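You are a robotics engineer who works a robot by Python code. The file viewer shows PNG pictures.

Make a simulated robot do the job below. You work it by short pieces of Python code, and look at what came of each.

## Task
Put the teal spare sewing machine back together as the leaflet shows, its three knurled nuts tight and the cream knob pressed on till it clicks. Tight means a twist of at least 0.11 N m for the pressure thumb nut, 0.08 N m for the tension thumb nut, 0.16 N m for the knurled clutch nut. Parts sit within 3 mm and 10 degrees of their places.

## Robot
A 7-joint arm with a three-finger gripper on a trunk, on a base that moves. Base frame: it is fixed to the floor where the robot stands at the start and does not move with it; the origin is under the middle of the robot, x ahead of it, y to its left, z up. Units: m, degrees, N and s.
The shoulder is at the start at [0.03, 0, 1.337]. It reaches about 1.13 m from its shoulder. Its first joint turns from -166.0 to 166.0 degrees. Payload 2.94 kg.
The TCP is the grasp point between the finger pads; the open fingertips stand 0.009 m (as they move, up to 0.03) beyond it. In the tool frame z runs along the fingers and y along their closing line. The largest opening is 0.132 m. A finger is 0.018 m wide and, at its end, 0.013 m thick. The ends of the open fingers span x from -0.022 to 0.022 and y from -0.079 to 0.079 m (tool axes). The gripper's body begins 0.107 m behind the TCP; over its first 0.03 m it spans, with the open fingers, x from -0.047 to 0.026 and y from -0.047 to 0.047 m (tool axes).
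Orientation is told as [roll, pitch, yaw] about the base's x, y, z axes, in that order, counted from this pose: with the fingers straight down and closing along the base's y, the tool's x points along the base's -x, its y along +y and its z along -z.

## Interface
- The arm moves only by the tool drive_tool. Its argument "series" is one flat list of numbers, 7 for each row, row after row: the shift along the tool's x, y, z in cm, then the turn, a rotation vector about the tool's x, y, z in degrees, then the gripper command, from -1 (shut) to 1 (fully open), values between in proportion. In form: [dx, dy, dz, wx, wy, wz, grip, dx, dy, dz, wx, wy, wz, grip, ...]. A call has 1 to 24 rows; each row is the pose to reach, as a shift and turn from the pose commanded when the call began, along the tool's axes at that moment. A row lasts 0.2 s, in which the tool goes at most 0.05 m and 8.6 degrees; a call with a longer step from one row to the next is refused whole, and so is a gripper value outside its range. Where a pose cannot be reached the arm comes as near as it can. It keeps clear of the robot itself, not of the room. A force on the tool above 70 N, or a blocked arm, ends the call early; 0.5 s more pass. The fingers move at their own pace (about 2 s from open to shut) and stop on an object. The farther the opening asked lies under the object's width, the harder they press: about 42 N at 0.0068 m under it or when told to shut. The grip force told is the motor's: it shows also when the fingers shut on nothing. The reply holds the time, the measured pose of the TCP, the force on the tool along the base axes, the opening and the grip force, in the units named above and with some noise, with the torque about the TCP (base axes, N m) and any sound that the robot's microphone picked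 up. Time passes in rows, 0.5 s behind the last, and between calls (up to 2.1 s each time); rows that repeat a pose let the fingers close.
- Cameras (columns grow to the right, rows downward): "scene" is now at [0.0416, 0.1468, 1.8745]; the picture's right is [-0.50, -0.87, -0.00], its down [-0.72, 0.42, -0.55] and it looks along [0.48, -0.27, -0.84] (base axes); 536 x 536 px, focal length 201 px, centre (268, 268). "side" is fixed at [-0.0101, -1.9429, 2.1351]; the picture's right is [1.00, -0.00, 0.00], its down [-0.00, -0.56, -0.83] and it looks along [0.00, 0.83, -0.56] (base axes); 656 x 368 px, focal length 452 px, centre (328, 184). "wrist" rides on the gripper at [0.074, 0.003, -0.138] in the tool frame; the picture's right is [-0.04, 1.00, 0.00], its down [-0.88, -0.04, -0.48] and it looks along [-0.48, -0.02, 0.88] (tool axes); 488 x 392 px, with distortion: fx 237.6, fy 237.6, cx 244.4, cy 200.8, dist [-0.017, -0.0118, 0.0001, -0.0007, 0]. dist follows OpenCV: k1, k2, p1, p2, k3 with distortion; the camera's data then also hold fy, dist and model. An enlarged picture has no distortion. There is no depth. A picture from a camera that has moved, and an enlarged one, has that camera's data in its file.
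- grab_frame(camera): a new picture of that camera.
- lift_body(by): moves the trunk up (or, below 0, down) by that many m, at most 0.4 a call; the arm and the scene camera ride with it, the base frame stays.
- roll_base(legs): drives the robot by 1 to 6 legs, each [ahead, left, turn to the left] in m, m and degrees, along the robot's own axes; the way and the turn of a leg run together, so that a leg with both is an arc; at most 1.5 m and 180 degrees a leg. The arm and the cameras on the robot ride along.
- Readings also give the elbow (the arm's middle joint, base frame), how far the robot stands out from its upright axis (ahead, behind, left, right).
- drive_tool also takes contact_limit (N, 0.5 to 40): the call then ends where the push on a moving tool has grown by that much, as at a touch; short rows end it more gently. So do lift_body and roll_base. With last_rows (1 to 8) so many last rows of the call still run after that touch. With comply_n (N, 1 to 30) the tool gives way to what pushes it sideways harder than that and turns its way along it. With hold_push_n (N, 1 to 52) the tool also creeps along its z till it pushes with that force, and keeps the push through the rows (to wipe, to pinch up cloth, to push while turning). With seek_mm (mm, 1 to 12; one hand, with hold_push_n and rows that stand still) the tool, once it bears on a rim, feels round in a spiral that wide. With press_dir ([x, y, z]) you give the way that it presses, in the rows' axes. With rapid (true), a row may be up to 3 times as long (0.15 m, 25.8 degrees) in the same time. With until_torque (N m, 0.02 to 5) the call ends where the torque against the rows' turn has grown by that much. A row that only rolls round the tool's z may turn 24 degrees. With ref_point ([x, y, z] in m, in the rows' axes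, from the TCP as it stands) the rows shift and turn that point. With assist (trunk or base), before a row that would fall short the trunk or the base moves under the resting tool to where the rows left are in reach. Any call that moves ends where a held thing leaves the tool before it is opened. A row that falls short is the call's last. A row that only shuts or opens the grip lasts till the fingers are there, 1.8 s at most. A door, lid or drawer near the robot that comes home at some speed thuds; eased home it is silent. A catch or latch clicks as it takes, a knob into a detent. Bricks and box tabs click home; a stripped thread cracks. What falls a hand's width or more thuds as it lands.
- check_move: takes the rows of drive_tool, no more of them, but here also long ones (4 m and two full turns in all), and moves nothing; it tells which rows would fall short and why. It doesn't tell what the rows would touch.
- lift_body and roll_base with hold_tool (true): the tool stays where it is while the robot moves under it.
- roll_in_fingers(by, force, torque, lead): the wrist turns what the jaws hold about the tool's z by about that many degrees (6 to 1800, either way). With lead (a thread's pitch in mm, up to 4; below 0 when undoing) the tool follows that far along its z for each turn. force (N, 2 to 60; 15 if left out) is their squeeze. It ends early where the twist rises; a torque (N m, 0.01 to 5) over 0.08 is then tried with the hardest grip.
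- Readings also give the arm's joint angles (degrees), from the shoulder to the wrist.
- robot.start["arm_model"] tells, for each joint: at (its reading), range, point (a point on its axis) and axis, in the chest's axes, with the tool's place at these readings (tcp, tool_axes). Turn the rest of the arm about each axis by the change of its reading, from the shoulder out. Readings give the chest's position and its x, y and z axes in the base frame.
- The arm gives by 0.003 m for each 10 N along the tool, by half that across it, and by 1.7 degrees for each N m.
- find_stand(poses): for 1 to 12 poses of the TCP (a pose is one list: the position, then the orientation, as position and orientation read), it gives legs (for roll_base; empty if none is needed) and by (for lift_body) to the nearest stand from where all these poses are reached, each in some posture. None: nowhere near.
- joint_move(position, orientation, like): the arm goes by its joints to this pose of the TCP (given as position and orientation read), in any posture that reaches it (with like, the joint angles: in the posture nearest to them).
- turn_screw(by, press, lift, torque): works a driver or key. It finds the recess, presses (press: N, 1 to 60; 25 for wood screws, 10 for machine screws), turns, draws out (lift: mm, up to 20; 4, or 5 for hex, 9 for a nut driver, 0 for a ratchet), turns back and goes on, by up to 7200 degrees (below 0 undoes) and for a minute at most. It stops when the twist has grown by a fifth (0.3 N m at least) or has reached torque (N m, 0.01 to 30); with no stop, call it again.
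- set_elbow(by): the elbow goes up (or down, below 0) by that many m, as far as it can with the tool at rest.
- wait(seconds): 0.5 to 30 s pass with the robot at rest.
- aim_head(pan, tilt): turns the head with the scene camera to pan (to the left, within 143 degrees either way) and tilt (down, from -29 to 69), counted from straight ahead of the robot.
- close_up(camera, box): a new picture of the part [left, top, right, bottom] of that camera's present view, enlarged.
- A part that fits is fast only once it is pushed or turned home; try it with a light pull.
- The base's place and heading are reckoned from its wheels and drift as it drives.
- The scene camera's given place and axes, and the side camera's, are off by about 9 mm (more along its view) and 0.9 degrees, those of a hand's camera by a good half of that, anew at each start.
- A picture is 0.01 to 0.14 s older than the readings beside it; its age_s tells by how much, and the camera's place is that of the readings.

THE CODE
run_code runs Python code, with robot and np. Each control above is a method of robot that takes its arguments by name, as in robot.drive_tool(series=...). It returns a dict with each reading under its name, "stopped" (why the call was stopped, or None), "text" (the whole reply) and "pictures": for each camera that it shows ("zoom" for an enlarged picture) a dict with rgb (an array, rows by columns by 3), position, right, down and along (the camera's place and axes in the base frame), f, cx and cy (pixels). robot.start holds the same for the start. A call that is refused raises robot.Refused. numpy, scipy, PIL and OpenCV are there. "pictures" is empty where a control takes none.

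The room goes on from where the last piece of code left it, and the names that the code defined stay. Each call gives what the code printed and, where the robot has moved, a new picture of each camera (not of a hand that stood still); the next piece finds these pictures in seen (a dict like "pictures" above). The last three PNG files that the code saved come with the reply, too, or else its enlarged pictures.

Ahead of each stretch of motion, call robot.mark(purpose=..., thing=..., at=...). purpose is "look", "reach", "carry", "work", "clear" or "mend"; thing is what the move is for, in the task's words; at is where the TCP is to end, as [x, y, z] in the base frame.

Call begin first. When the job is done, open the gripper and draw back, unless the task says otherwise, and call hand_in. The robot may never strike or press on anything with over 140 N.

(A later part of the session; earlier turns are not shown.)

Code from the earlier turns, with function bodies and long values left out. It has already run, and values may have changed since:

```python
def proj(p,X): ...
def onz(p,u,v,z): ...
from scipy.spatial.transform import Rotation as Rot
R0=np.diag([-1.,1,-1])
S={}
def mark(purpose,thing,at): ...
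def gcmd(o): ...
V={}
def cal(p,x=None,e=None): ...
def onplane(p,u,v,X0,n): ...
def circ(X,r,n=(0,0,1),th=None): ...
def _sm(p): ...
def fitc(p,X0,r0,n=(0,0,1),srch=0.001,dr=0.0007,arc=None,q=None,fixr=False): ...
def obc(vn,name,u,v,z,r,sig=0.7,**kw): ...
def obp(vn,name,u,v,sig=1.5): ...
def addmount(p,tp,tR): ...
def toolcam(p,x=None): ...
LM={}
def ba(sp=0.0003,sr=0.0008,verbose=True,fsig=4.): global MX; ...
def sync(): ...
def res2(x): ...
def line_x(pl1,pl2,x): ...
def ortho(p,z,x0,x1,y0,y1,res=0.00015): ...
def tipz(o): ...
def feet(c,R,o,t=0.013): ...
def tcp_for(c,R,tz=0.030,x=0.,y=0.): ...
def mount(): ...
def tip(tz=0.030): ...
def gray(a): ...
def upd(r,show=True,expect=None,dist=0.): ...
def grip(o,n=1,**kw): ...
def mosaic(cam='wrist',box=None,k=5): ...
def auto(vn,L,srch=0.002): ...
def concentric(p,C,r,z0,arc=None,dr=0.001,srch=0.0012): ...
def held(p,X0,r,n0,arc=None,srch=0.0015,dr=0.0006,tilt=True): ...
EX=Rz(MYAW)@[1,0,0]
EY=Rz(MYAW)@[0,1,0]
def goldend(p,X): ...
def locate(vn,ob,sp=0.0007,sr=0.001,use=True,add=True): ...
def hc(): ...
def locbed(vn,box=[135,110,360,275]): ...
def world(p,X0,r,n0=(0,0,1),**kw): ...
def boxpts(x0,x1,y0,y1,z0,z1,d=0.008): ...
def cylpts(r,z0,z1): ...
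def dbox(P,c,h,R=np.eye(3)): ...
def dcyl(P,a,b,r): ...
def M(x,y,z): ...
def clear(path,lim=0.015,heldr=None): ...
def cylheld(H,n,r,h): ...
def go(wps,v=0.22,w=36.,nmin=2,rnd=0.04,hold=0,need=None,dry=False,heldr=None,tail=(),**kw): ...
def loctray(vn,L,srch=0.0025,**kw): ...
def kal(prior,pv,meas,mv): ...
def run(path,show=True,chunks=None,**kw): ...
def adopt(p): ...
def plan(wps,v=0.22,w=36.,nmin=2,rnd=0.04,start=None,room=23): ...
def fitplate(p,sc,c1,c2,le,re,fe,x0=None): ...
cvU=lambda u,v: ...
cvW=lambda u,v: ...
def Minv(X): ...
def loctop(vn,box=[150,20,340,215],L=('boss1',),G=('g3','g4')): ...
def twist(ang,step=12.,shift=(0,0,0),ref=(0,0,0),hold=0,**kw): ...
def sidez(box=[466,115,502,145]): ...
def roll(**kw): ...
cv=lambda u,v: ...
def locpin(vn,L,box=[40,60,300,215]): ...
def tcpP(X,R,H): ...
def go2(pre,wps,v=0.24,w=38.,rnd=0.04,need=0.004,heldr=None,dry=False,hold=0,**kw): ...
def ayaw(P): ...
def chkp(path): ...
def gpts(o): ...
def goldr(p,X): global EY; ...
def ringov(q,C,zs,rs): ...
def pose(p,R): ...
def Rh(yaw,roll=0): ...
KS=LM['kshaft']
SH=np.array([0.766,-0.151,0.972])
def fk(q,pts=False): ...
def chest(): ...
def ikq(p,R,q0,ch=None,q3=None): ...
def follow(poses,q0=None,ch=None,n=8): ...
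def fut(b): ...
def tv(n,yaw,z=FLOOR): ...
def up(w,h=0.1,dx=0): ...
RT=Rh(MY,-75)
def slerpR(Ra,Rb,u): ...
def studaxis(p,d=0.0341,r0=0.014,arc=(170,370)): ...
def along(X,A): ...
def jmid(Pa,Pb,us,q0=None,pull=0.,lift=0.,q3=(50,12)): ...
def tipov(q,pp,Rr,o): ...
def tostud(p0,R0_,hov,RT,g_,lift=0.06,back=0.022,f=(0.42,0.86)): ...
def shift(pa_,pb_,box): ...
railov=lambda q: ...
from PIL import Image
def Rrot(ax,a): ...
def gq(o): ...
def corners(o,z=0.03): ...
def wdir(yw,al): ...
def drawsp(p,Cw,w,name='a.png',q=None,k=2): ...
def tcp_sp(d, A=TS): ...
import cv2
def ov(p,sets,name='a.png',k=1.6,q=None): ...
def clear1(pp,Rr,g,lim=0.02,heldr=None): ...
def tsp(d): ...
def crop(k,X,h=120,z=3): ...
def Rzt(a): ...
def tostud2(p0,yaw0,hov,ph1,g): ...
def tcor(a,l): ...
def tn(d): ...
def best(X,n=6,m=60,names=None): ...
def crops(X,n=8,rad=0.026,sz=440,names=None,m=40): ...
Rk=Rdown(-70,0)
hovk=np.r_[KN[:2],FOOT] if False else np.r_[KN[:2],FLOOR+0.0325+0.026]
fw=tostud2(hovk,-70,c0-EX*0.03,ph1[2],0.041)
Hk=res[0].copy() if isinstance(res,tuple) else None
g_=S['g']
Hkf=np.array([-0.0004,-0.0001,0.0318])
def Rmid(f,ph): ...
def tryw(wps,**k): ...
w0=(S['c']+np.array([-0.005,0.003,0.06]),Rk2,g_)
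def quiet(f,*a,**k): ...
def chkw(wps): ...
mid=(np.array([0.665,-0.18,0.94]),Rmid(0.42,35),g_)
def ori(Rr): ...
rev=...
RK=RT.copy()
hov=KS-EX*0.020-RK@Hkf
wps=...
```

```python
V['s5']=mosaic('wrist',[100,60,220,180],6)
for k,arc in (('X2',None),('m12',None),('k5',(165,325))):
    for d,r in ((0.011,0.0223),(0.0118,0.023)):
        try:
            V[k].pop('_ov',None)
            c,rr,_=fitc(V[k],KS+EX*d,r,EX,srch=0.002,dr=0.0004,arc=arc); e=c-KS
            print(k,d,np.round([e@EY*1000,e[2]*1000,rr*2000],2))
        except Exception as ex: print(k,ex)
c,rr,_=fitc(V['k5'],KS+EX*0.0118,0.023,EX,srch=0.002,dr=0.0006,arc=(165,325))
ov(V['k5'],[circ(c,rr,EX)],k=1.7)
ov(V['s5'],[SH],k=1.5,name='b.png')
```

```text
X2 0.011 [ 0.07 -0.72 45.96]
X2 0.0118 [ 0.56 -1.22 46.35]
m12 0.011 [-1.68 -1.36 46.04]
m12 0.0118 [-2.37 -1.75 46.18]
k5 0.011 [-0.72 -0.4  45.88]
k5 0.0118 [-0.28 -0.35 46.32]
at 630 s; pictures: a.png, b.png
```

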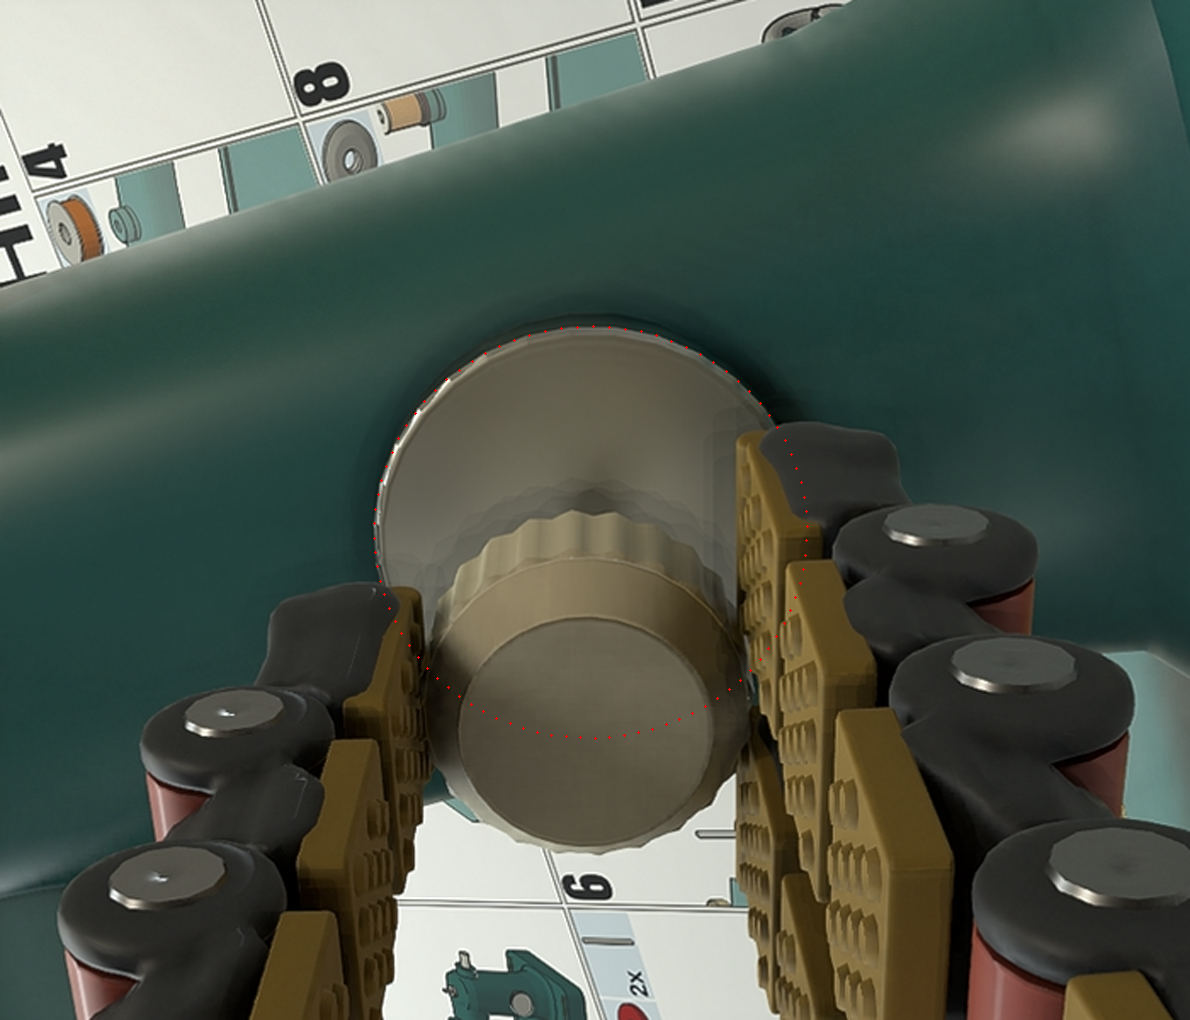

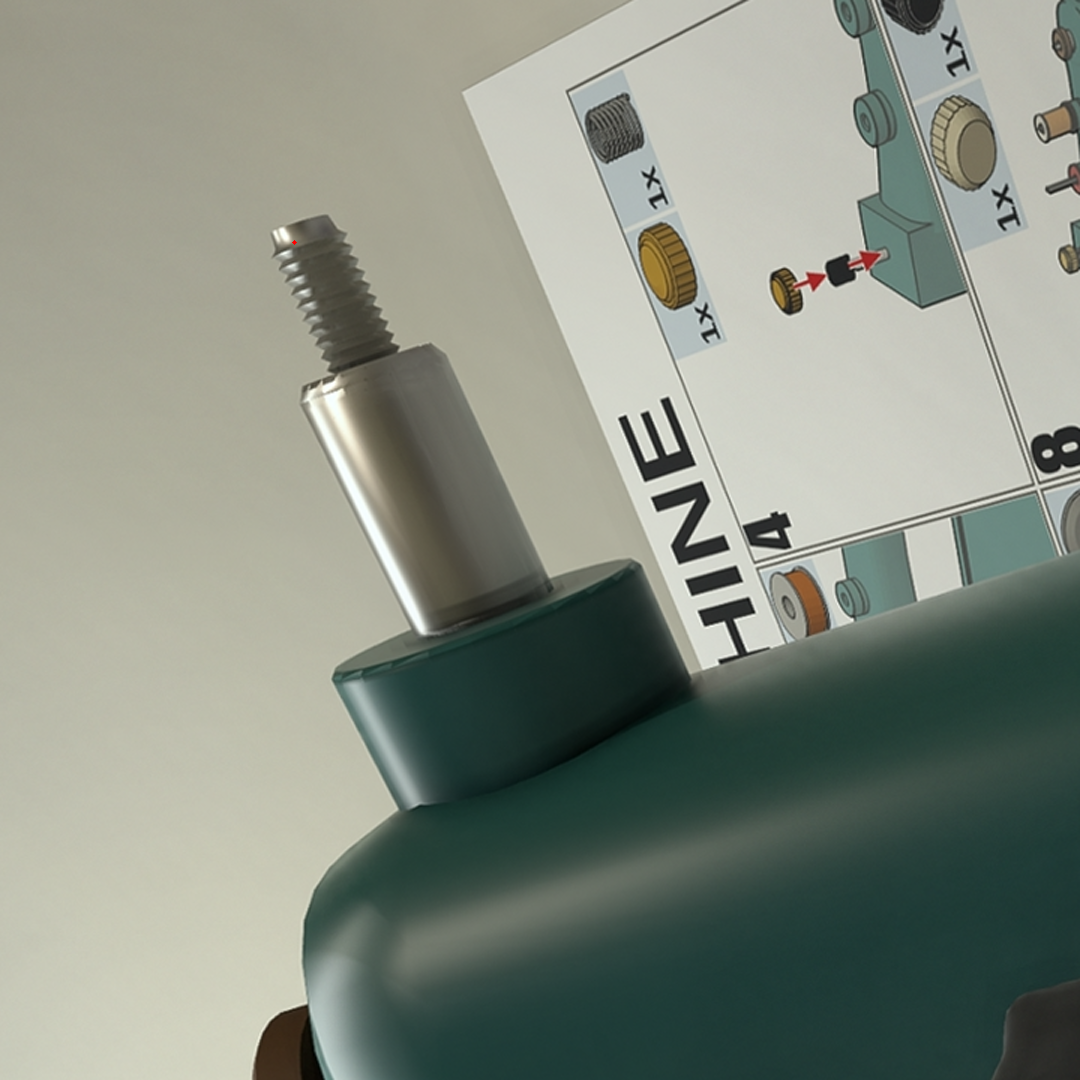

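```python
t=toolcam(V['k5']); res=fitc(t,Hk,0.01086,srch=0.0012,dr=0.0003,q=t); print(res)
A=KS-EY*0.0007-np.array([0,0,0.0004])
X=S['p']+S['R']@Hkf-A; print('now',X@EX,X@EY,X[2])
dp=S['c']-S['p']
Rnow=S['R'].copy(); print(np.degrees(Rot.from_matrix(RK.T@Rnow).as_rotvec()))
def tk(d): return A+EX*d-RK@Hkf+dp
mark('carry','cream knob',tk(0.009))
path=[(tk(d),RK,g_) for d in (-0.016,-0.012,-0.008,-0.005,-0.003,-0.001,0.001,0.003,0.005,0.007,0.009,0.011,0.012)]
r_=run(path,contact_limit=5)
X=S['p']+S['R']@Hkf-A; print(X@EX,X@EY,X[2]); print([l for l in r_['text'].split('\n') if 'heard' in l])
V['k6']=mosaic('wrist',[190,120,310,220],5)
Image.fromarray(V['k6']['rgb']).resize((1200,1000),Image.LANCZOS).save('a.png')
```

```text
(array([-0.0005, -0.    ,  0.0163]), np.float64(0.0109864), array([344.194, 431.955]))
now -0.020361142470859874 4.607032061949444e-05 0.0009157514453893567
[ 0.038 -0.423 -0.452]
t 632.5 p [0.6871, -0.0673, 0.8851] o [-90.5, -15.0, 93.9] F [0.4, -1.9, 2.5] T [0.02, -0.15, 0.02] open 0.0293 gf 40.3 stop stopped in row 12: the force on the tool changed by as much as was asked; the commanded pose now lies on the row's line, as far along as the tool got ['heard: snap', "stopped in row 12: the force on the tool changed by as much as was asked; the commanded pose now lies on the row's line, as far along as the tool got"]
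   meas err mm [-4.1 -0.6 -0.5] q [ -41.5   12.5   77.8   89.2 -117.1   90.3  104.7] elbow [0.3997, -0.1274, 1.2971]
0.007985863656973164 -0.0002674047429946027 -0.0003441478230516992
['heard: snap']
at 633 s; pictures: scene, wrist, side, a.png
```

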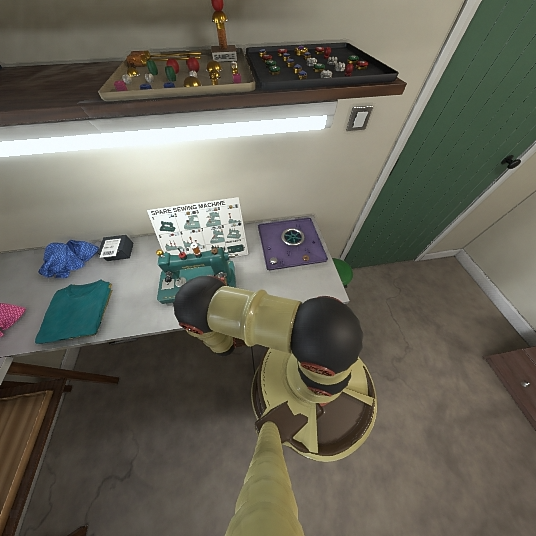

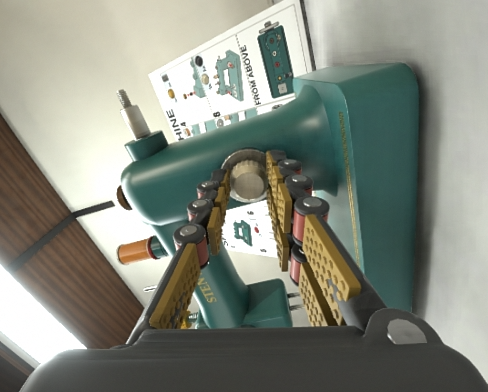

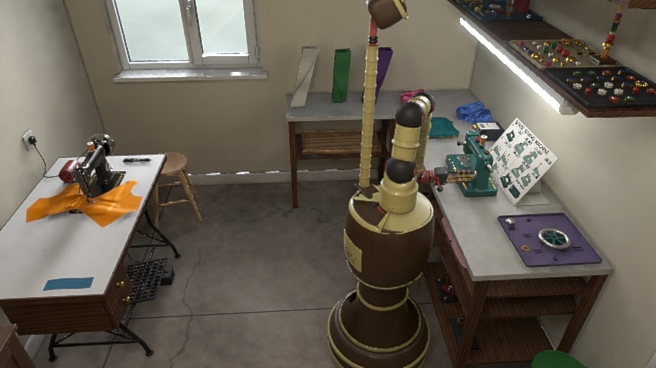

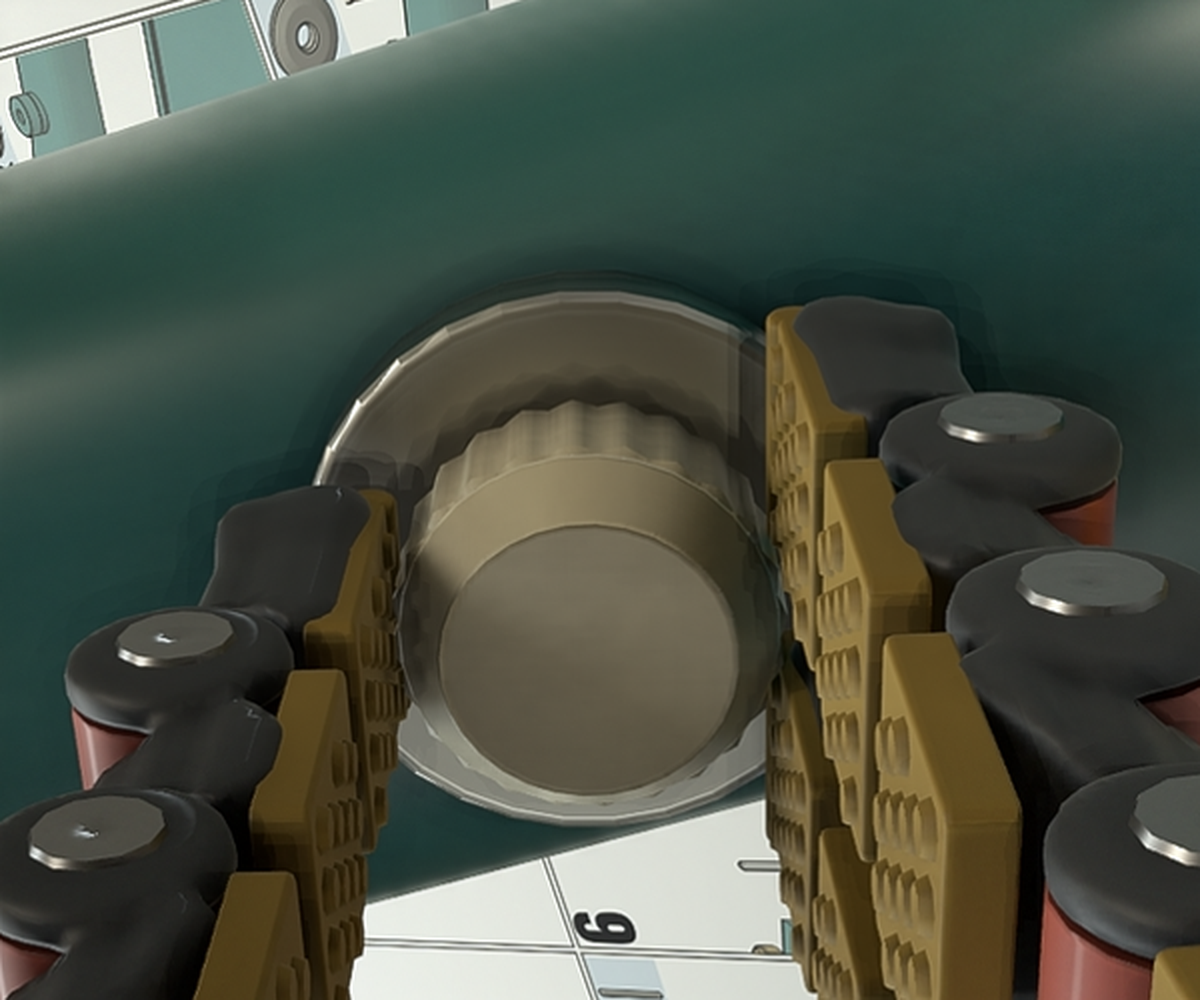

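```python
mark('work','cream knob',S['p']+EX*0.002)
r_=run([(S['c'],S['R'],g_)]*7,hold_push_n=16)
print(r_['text'])
X=S['p']+S['R']@Hkf-A; print(X@EX,X@EY,X[2],S['p'],S['c'])
V['k7']=mosaic('wrist',[190,120,310,220],5)
Image.fromarray(V['k7']['rgb']).resize((1200,1000),Image.LANCZOS).save('a.png')
```

```text
t 634.1 p [0.6871, -0.0673, 0.8852] o [-90.2, -14.8, 93.9] F [-15.6, -0.5, 4.0] T [0.01, -0.14, 0.02] open 0.0293 gf 40.6 stop None ['mean force: [-14.69, -1.04, 3.41]']
   meas err mm [ 0.3 -0.6  0.1] q [ -41.    12.5   77.7   89.2 -117.6   90.   104.6] elbow [0.4018, -0.1304, 1.2988]
time: 634.1
position: [0.6871, -0.0673, 0.8852]
orientation: [-90.2, -14.8, 93.9]
contact_force: [-15.6, -0.5, 4.0]
mean force: [-14.69, -1.04, 3.41]
ft_torque: [0.01, -0.14, 0.02]
opening: 0.0293
grasp_force: 40.6
joint angles: [-41.0, 12.5, 77.7, 89.2, -117.6, 90.0, 104.6]
elbow: [0.4018, -0.1304, 1.2988]
joints allow a turn about the tool's z of: [70.0, -290.0]
trunk travel left (down, up): [-0.186, 0.354]
robot x, y, heading: [0.2639, -0.3918, 24.9]
stands out: [0.557, 0.295, 0.284, 0.27]
chest position: [0.2652, -0.3875, 1.1208]
chest axes: [[0.9053, 0.4248, -0.0004], [-0.4248, 0.9053, -0.0036], [-0.0011, 0.0035, 1.0]]
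head pan, tilt: [-29.9, 56.5]
0.00823359868617441 -0.0008242100534173351 -0.0003665084603496904 [ 0.6865 -0.0676  0.885 ] [ 0.6865 -0.0676  0.885 ]
at 634 s; pictures: scene, wrist, side, a.png
```

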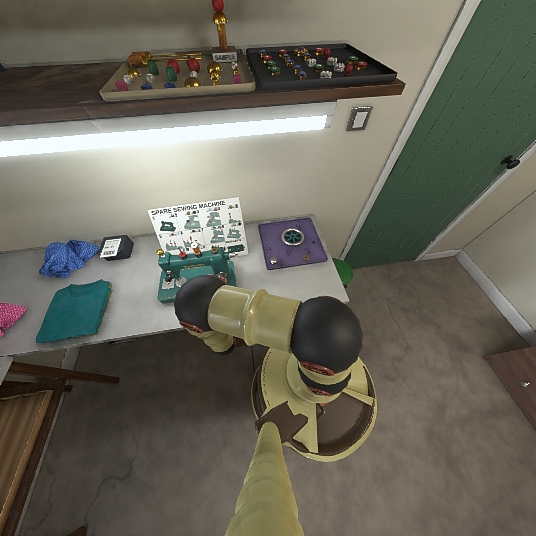

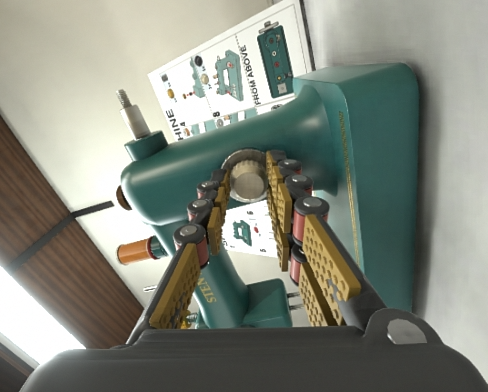

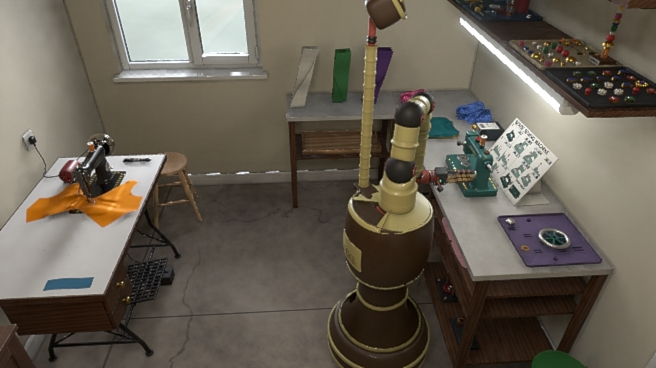

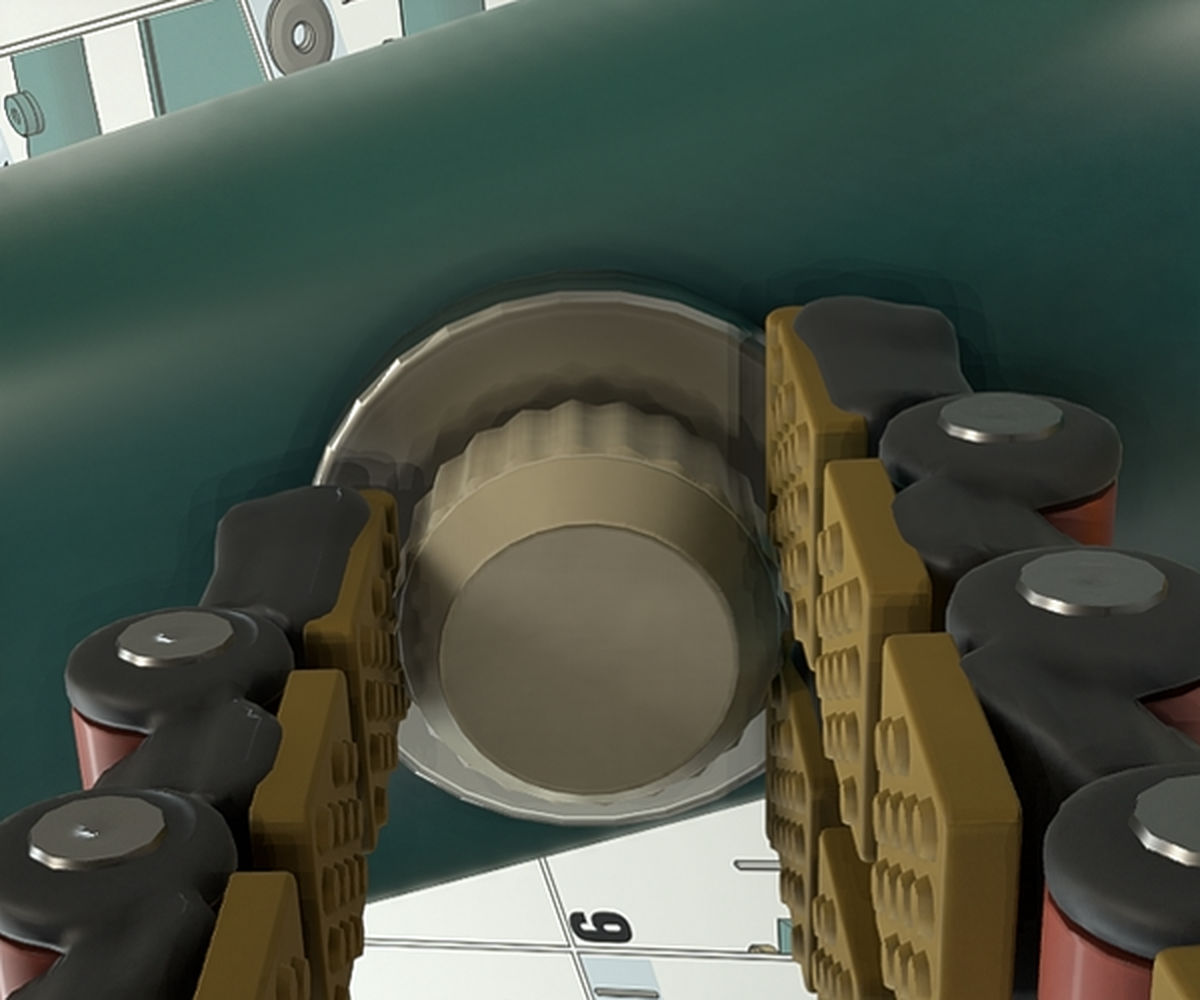

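```python
mark('work','cream knob',S['p'])
gc=round(gcmd(g_),4)
r_=robot.drive_tool(series=[0,0,-0.25,0,0,0,gc, 0,0,-0.47,0,0,0,gc, 0,0,-0.63,0,0,0,gc, 0,0,-0.63,0,0,0,gc, 0,0,-0.63,0,0,0,gc]); upd(r_)
print([l for l in r_['text'].split('\n') if 'heard' in l or 'mean' in l])
X=np.array(r_['position'])+S['R']@Hkf-A; print(X@EX,X@EY,X[2],S['p'],S['c'])
V['k8']=mosaic('wrist',[190,120,310,220],5)
Image.fromarray(V['k8']['rgb']).resize((1200,1000),Image.LANCZOS).save('a.png')
```

```text
t 635.2 p [0.6871, -0.0673, 0.8851] o [-90.3, -15.1, 93.9] F [0.8, -2.1, 5.6] T [0.02, -0.2, 0.01] open 0.0293 gf 40.7 stop None ['mean force: [-0.75, -1.81, 6.43]']
['mean force: [-0.75, -1.81, 6.43]']
0.008847935572122833 -0.000632477387256387 -0.0001514092915434473 [ 0.6873 -0.0675  0.8846] [ 0.6865 -0.0676  0.885 ]
at 635 s; pictures: scene, wrist, side, a.png
```

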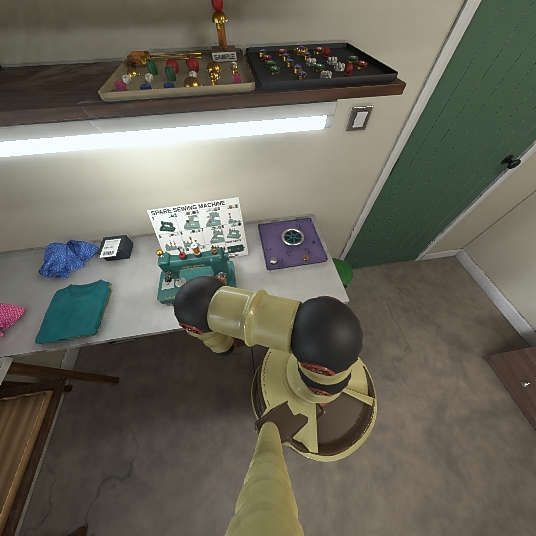

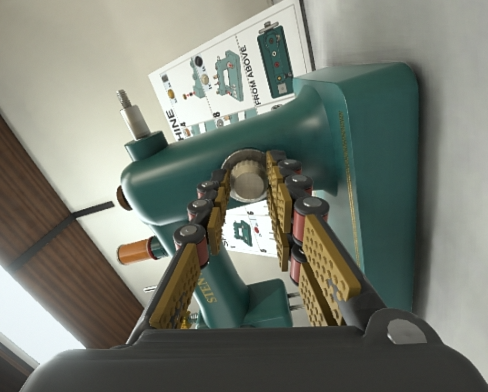

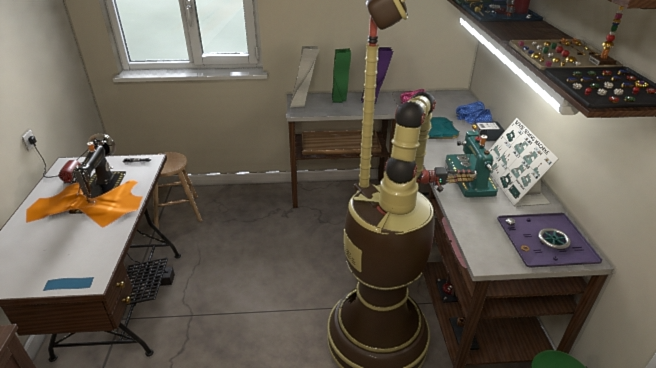

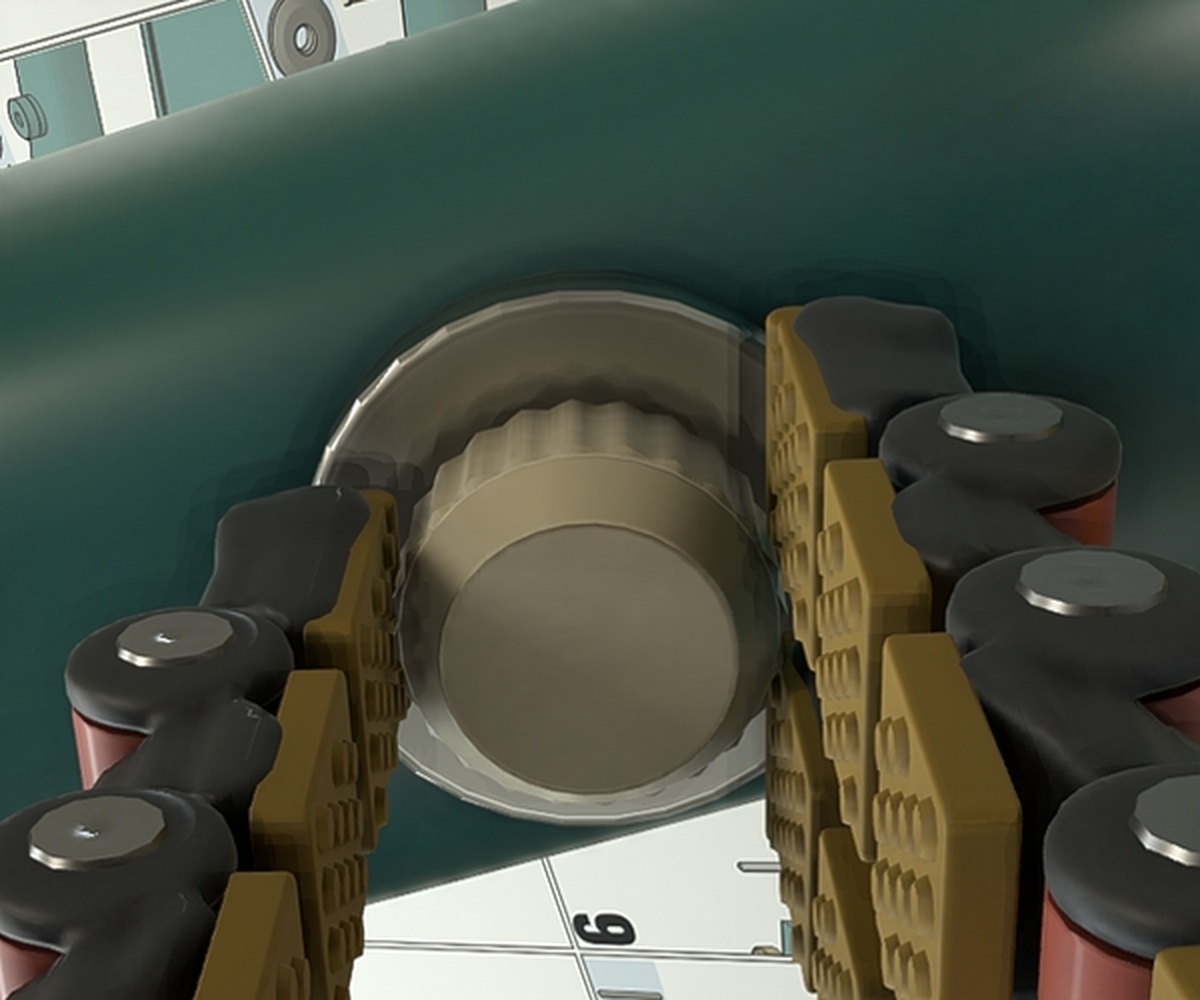

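```python
d=S['R'].T@(-EX*0.0020+np.array([0,-0.0002,0.0008]))*100
row=[float(round(x,4)) for x in d]+[0,0,0,gc]
r_=robot.drive_tool(series=row*3); upd(r_)
print([l for l in r_['text'].split('\n') if 'heard' in l or 'mean' in l])
X=np.array(r_['position'])+S['R']@Hkf-A; print(X@EX,X@EY,X[2])
V['k9']=mosaic('wrist',[190,120,310,220],5)
print(shift(V['k8'],V['k9'],[170,130,430,200]) if True else '')
```

```text
t 635.9 p [0.687, -0.0672, 0.8852] o [-90.3, -15.1, 93.6] F [6.8, -2.2, 3.4] T [0.02, -0.18, -0.01] open 0.0293 gf 40.5 stop None ['mean force: [5.35, -2.89, 2.82]']
['mean force: [5.35, -2.89, 2.82]']
0.008755994957529602 -0.0006235456043072558 -8.566292025313782e-05
(array([ 0.04, -0.02]), np.float32(0.9990815))
at 636 s; pictures: scene, wrist, side, 2357_zoom.png, 2358_zoom.png, 2359_zoom.png
```

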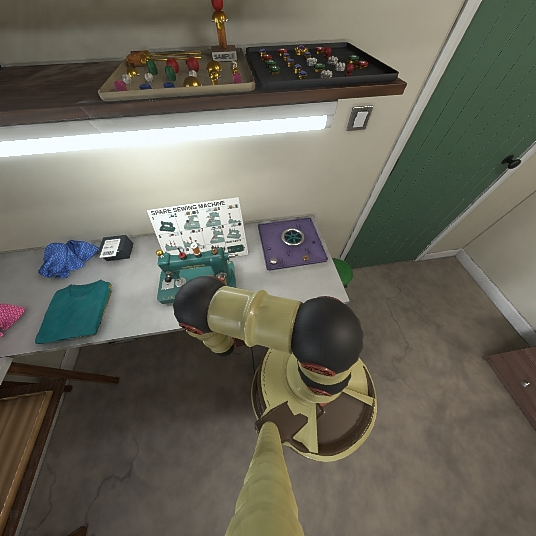

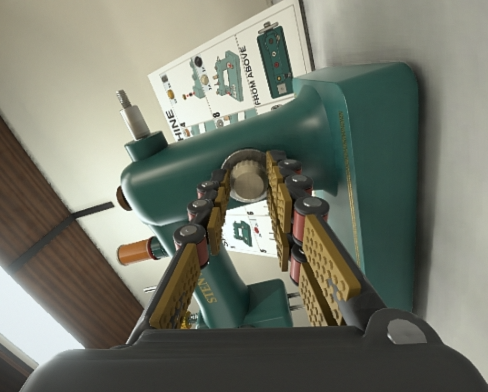

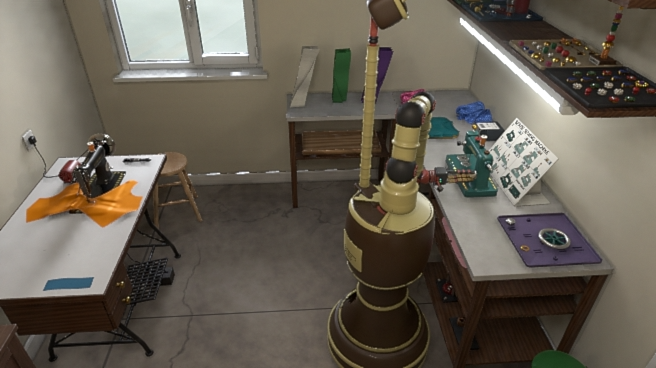

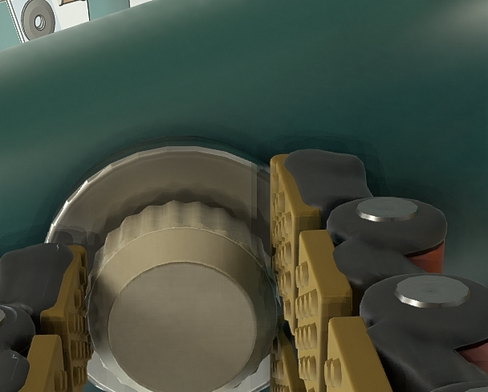

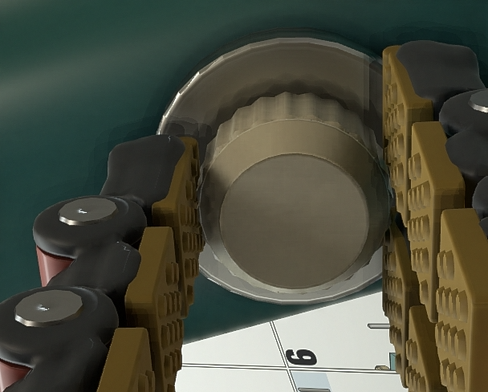

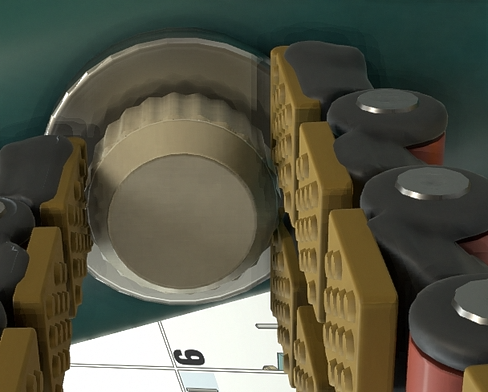

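```python
V['s9']=mosaic('wrist',[90,65,200,185],6)
W=LM['wheel']; print(W)
print(best(W,12,100))
for k in ('wh1','wh2','wh3','A','B'):
    for z in (0.807,0.810):
        c,rr,_=fitc(V[k],np.r_[W[:2],z],0.0163,srch=0.003,dr=0.002); print(k,z,np.round(c,4),round(rr*2000,2))
Image.fromarray(V['wh3']['rgb']).save('a.png'); Image.fromarray(V['wh1']['rgb']).save('b.png')
Image.fromarray(crop('m12',W,220,2)).save('c.png')
```

```text
[ 0.9923 -0.4409  0.8067]
[(9402, 'wh2'), (9233, 'dBd'), (8767, 'dBf'), (8018, 'wh1'), (7514, 'wh3'), (6870, 'tw'), (5076, 'f'), (4917, 'E2'), (4706, 'p2'), (4456, 'e'), (4286, 'B'), (3635, 'A')]
wh1 0.807 [ 0.9926 -0.4414  0.807 ] 32.03
wh1 0.81 [ 0.9923 -0.4409  0.81  ] 31.46
wh2 0.807 [ 0.992  -0.4406  0.807 ] 32.07
wh2 0.81 [ 0.9917 -0.44    0.81  ] 31.42
wh3 0.807 [ 0.9924 -0.441   0.807 ] 32.03
wh3 0.81 [ 0.9904 -0.4415  0.81  ] 31.5
A 0.807 [ 0.9927 -0.4408  0.807 ] 31.96
A 0.81 [ 0.9903 -0.441   0.81  ] 31.56
B 0.807 [ 0.9923 -0.4411  0.807 ] 31.9
B 0.81 [ 0.9913 -0.4386  0.81  ] 31.41
at 636 s; pictures: a.png, b.png, c.png
```

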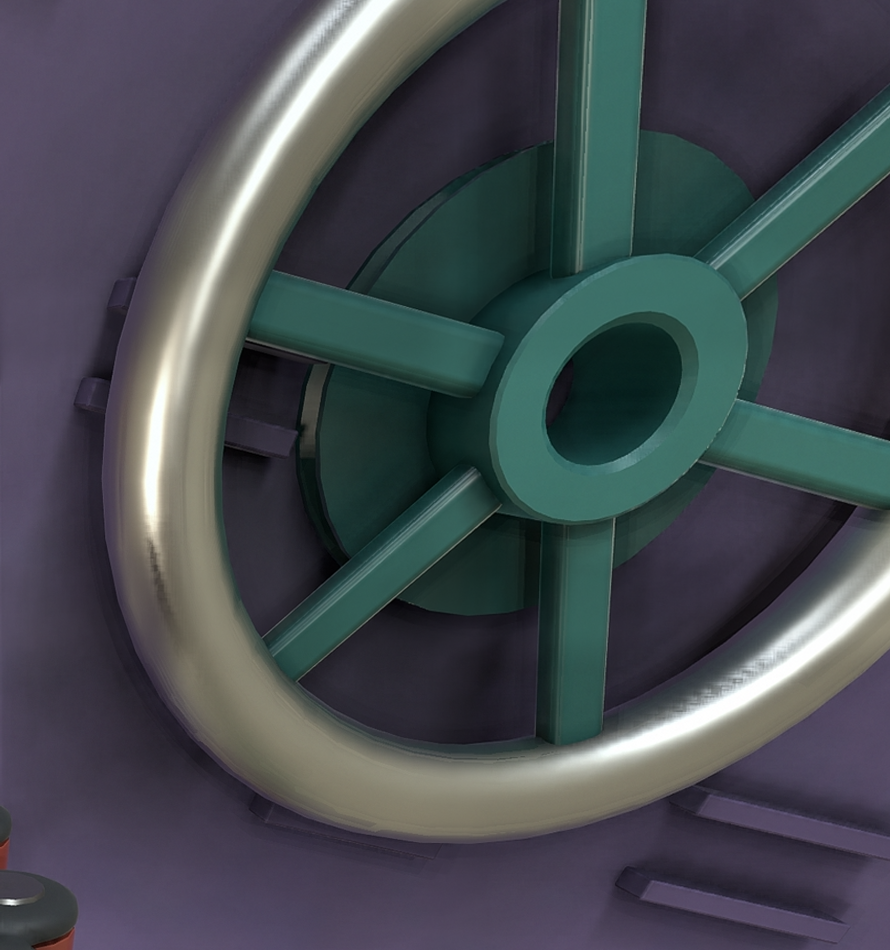

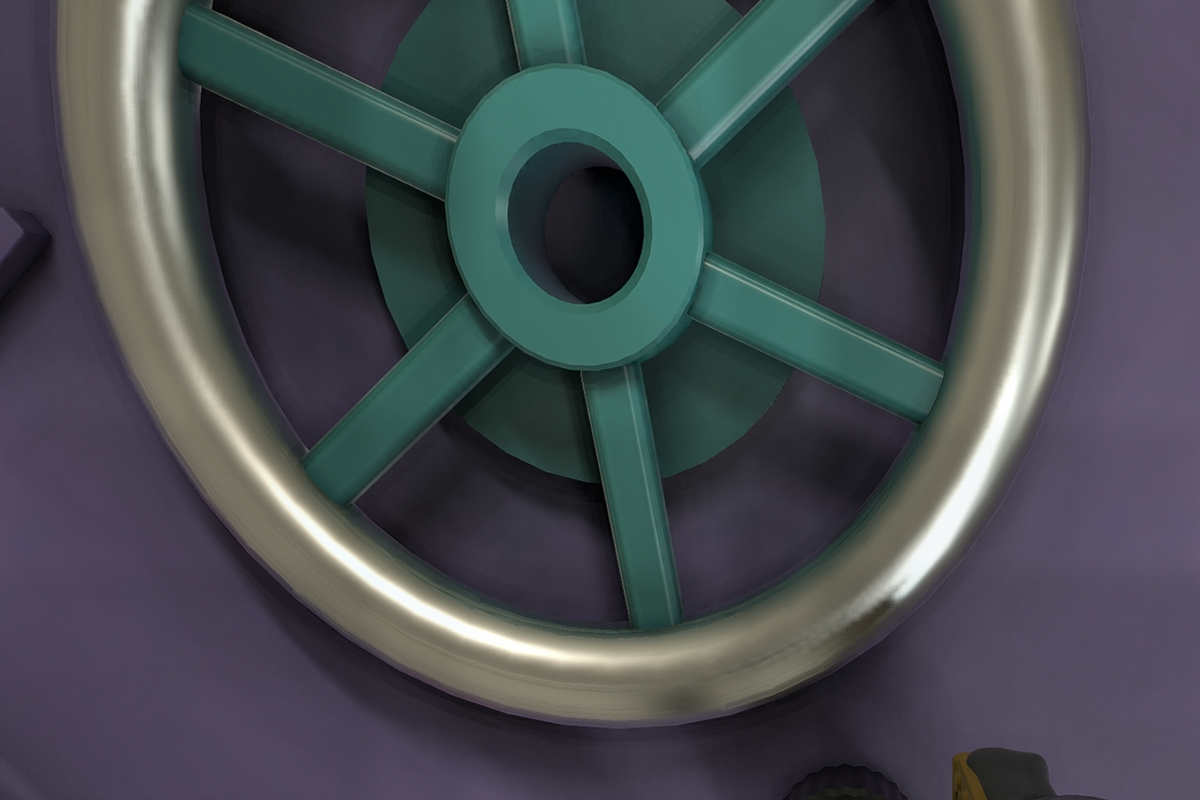

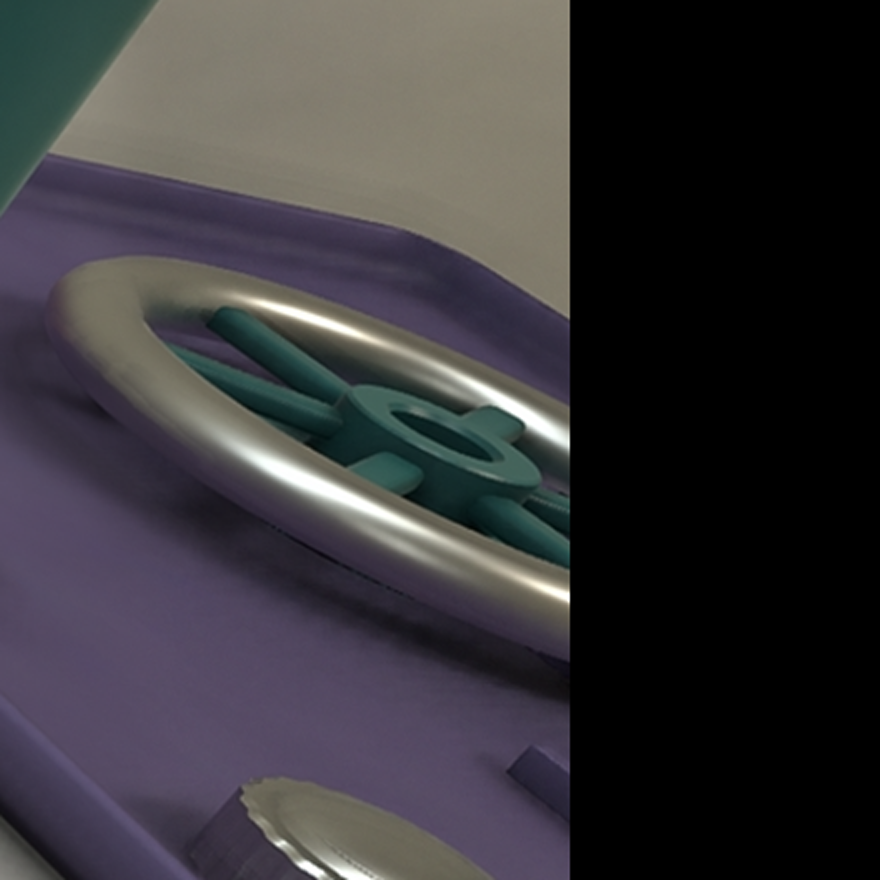

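```python
from scipy.optimize import least_squares
pts={'wh1':[(56,60),(74,250),(131,420),(250,585),(400,681),(620,727),(800,689),(930,598),(1040,420),(1088,180),(200,130),(214,270),(275,420),(420,565),(580,628),(740,612),(860,535),(965,230)],
     'wh3':[(104,430),(128,620),(230,768),(450,842),(700,790),(850,695),(222,500),(330,175),(430,50),(330,710),(470,744),(650,710)]}
def raydist(q,uv,C,Rm):
    X=onz(q,uv[0],uv[1],C[2]); d=X-q['position']; d/=np.linalg.norm(d)
    P=X+np.outer(np.linspace(-0.015,0.015,301),d)-C
    return np.min(np.hypot(np.hypot(P[:,0],P[:,1])-Rm,P[:,2]))
cen={'wh1':np.array([0.9926,-0.4414]),'wh3':np.array([0.9926,-0.441])}
def rs(x): return [1000*(raydist(cal(V[k]),uv,np.r_[cen[k],x[0]/1000],x[1]/1000)-x[2]/1000) for k in pts for uv in pts[k]]
s=least_squares(rs,[805,57,7],loss='soft_l1',f_scale=0.3,diff_step=1e-4); print(s.x,2*(s.x[1]+s.x[2]),np.round(s.fun,1))
q=cal(V['wh1'])
for uv in ((655,620),(325,480),(930,397),(195,45)):
    X=onz(q,*uv,0.8055); d=X[:2]-cen['wh1']; print(np.round(np.degrees(np.arctan2(d[1],d[0])),1),round(np.hypot(*d),4))
for z in (0.792,0.794,0.796): 
    c,rr,_=fitc(V['wh1'],np.r_[cen['wh1'],z],0.027,srch=0.002,dr=0.003,arc=(20,200)); print(z,np.round(c,4),rr)
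    c,rr,_=fitc(V['wh3'],np.r_[cen['wh3'],z],0.027,srch=0.003,dr=0.003,arc=(60,300)); print(z,np.round(c,4),rr)
c,rr,_=fitc(V['wh2'],np.array([0.992,-0.4406,0.8055]),0.0084,srch=0.001,dr=0.0005); print('bore',rr*2000)
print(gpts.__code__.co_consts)
```

```text
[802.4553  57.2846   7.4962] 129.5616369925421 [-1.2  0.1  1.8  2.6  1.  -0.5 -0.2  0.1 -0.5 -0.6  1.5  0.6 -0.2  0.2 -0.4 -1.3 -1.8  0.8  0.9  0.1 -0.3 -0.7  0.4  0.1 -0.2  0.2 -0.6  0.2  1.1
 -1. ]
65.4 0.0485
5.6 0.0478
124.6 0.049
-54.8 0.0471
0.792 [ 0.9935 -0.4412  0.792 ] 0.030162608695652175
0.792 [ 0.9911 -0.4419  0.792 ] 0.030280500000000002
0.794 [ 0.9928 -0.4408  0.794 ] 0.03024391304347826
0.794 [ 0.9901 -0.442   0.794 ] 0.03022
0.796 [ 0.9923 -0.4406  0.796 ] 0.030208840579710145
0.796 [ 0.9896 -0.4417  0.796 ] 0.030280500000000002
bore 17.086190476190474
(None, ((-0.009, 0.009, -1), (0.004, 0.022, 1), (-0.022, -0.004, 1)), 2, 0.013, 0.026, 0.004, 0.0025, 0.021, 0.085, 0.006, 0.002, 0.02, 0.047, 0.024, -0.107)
at 636 s; pictures: none, as the robot has not moved
```

```python
for n in ('B1','B2','PT1','PT2','WP','SH','TS','KS'):
    X=globals()[n]-SH; print(n,np.round([X@EX*1000,X@EY*1000,X[2]*1000],1))
print(best(SH+EY*0.02,12,60))
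names=['s5','s9','b2s','w1','f2','X2','f1','U']
ims=[]
for k in names:
    q=cal(V[k]); X=SH+EY*0.02; s=q['f']/((X-q['position'])@q['along']); h=int(s*0.032); u=proj(q,X)
    im=cv2.resize(crop(k,X,h,1),(480,480),interpolation=cv2.INTER_CUBIC); z=480/(2*h); x0,y0=int(u[0])-h,int(u[1])-h
    for d,r,col in ((-0.0015,0.003,(255,0,0)),(0.013,0.008,(0,255,0)),(0.038,0.008,(0,0,255)),(0.038,0.018,(255,255,0))):
        for P in circ(SH+EY*d,r,EY)[::4]:
            w=proj(q,P); cv2.circle(im,(int((w[0]-x0+.5)*z),int((w[1]-y0+.5)*z)),1,col,-1)
    cv2.putText(im,k,(5,25),0,0.8,(255,0,0),2); ims.append(im)
Image.fromarray(np.vstack([np.hstack(ims[:4]),np.hstack(ims[4:])])).save('a.png')
```

```text
B1 [ -0.7 217.9  44.5]
B2 [ -0.6 158.   44.6]
PT1 [ -0.7 217.9  94.3]
PT2 [ -0.6 158.   94.4]
WP [-0.8 90.3 55.9]
SH [0. 0. 0.]
TS [-70.1 293.7 -21.6]
KS [-50.   90.5 -86. ]
[(6883, 's9'), (6824, 'b2s'), (6671, 'K'), (6382, 'w4'), (6365, 'w3'), (6189, 's5'), (6134, 'w2'), (5788, 'w1'), (5627, 'b1'), (5159, 'f1'), (5155, 'f2'), (5059, 'm12')]
at 636 s; pictures: a.png
```

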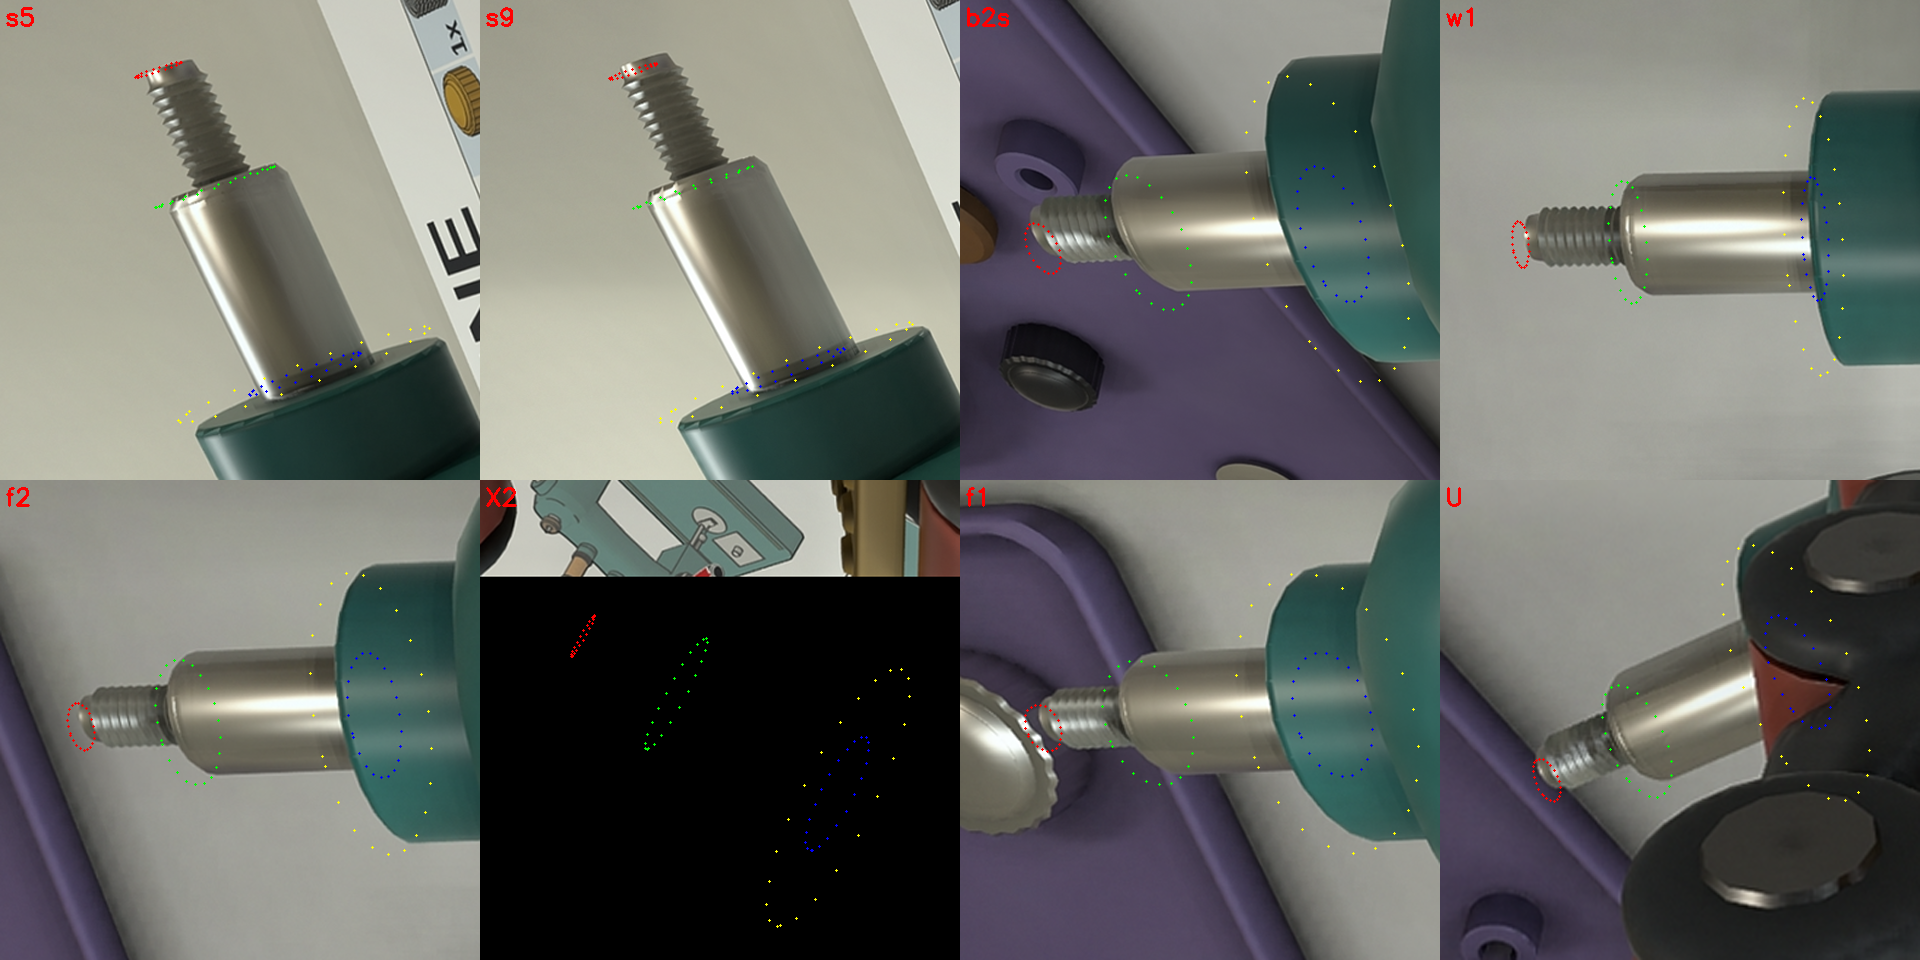

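```python
def shsheet(SHx,names,name='a.png',sz=600):
    ims=[]
    for k in names:
        q=cal(V[k]); X=SHx+EY*0.02; s=q['f']/((X-q['position'])@q['along']); h=int(s*0.030); u=proj(q,X)
        im=cv2.resize(crop(k,X,h,1),(sz,sz),interpolation=cv2.INTER_CUBIC); z=sz/(2*h); x0,y0=int(u[0])-h,int(u[1])-h
        for d,r,col in ((0,0.003,(255,0,0)),(0.0143,0.008,(0,255,0)),(0.0393,0.008,(0,0,255)),(0.040,0.018,(255,255,0))):
            for P in circ(SHx+EY*d,r,EY)[::3]:
                w=proj(q,P); cv2.circle(im,(int((w[0]-x0+.5)*z),int((w[1]-y0+.5)*z)),1,col,-1)
        cv2.putText(im,k,(5,25),0,0.8,(255,0,0),2); ims.append(im)
    n=len(ims)//2
    Image.fromarray(np.vstack([np.hstack(ims[:n]),np.hstack(ims[n:])])).save(name)
SH2=SH-EX*0.0007-np.array([0,0,0.0022])-EY*0.0003
shsheet(SH2,['s5','s9','m12','b2s','w1','f2']); print(SH2)
```

```text
[ 0.7653 -0.1513  0.9698]
at 636 s; pictures: a.png
```

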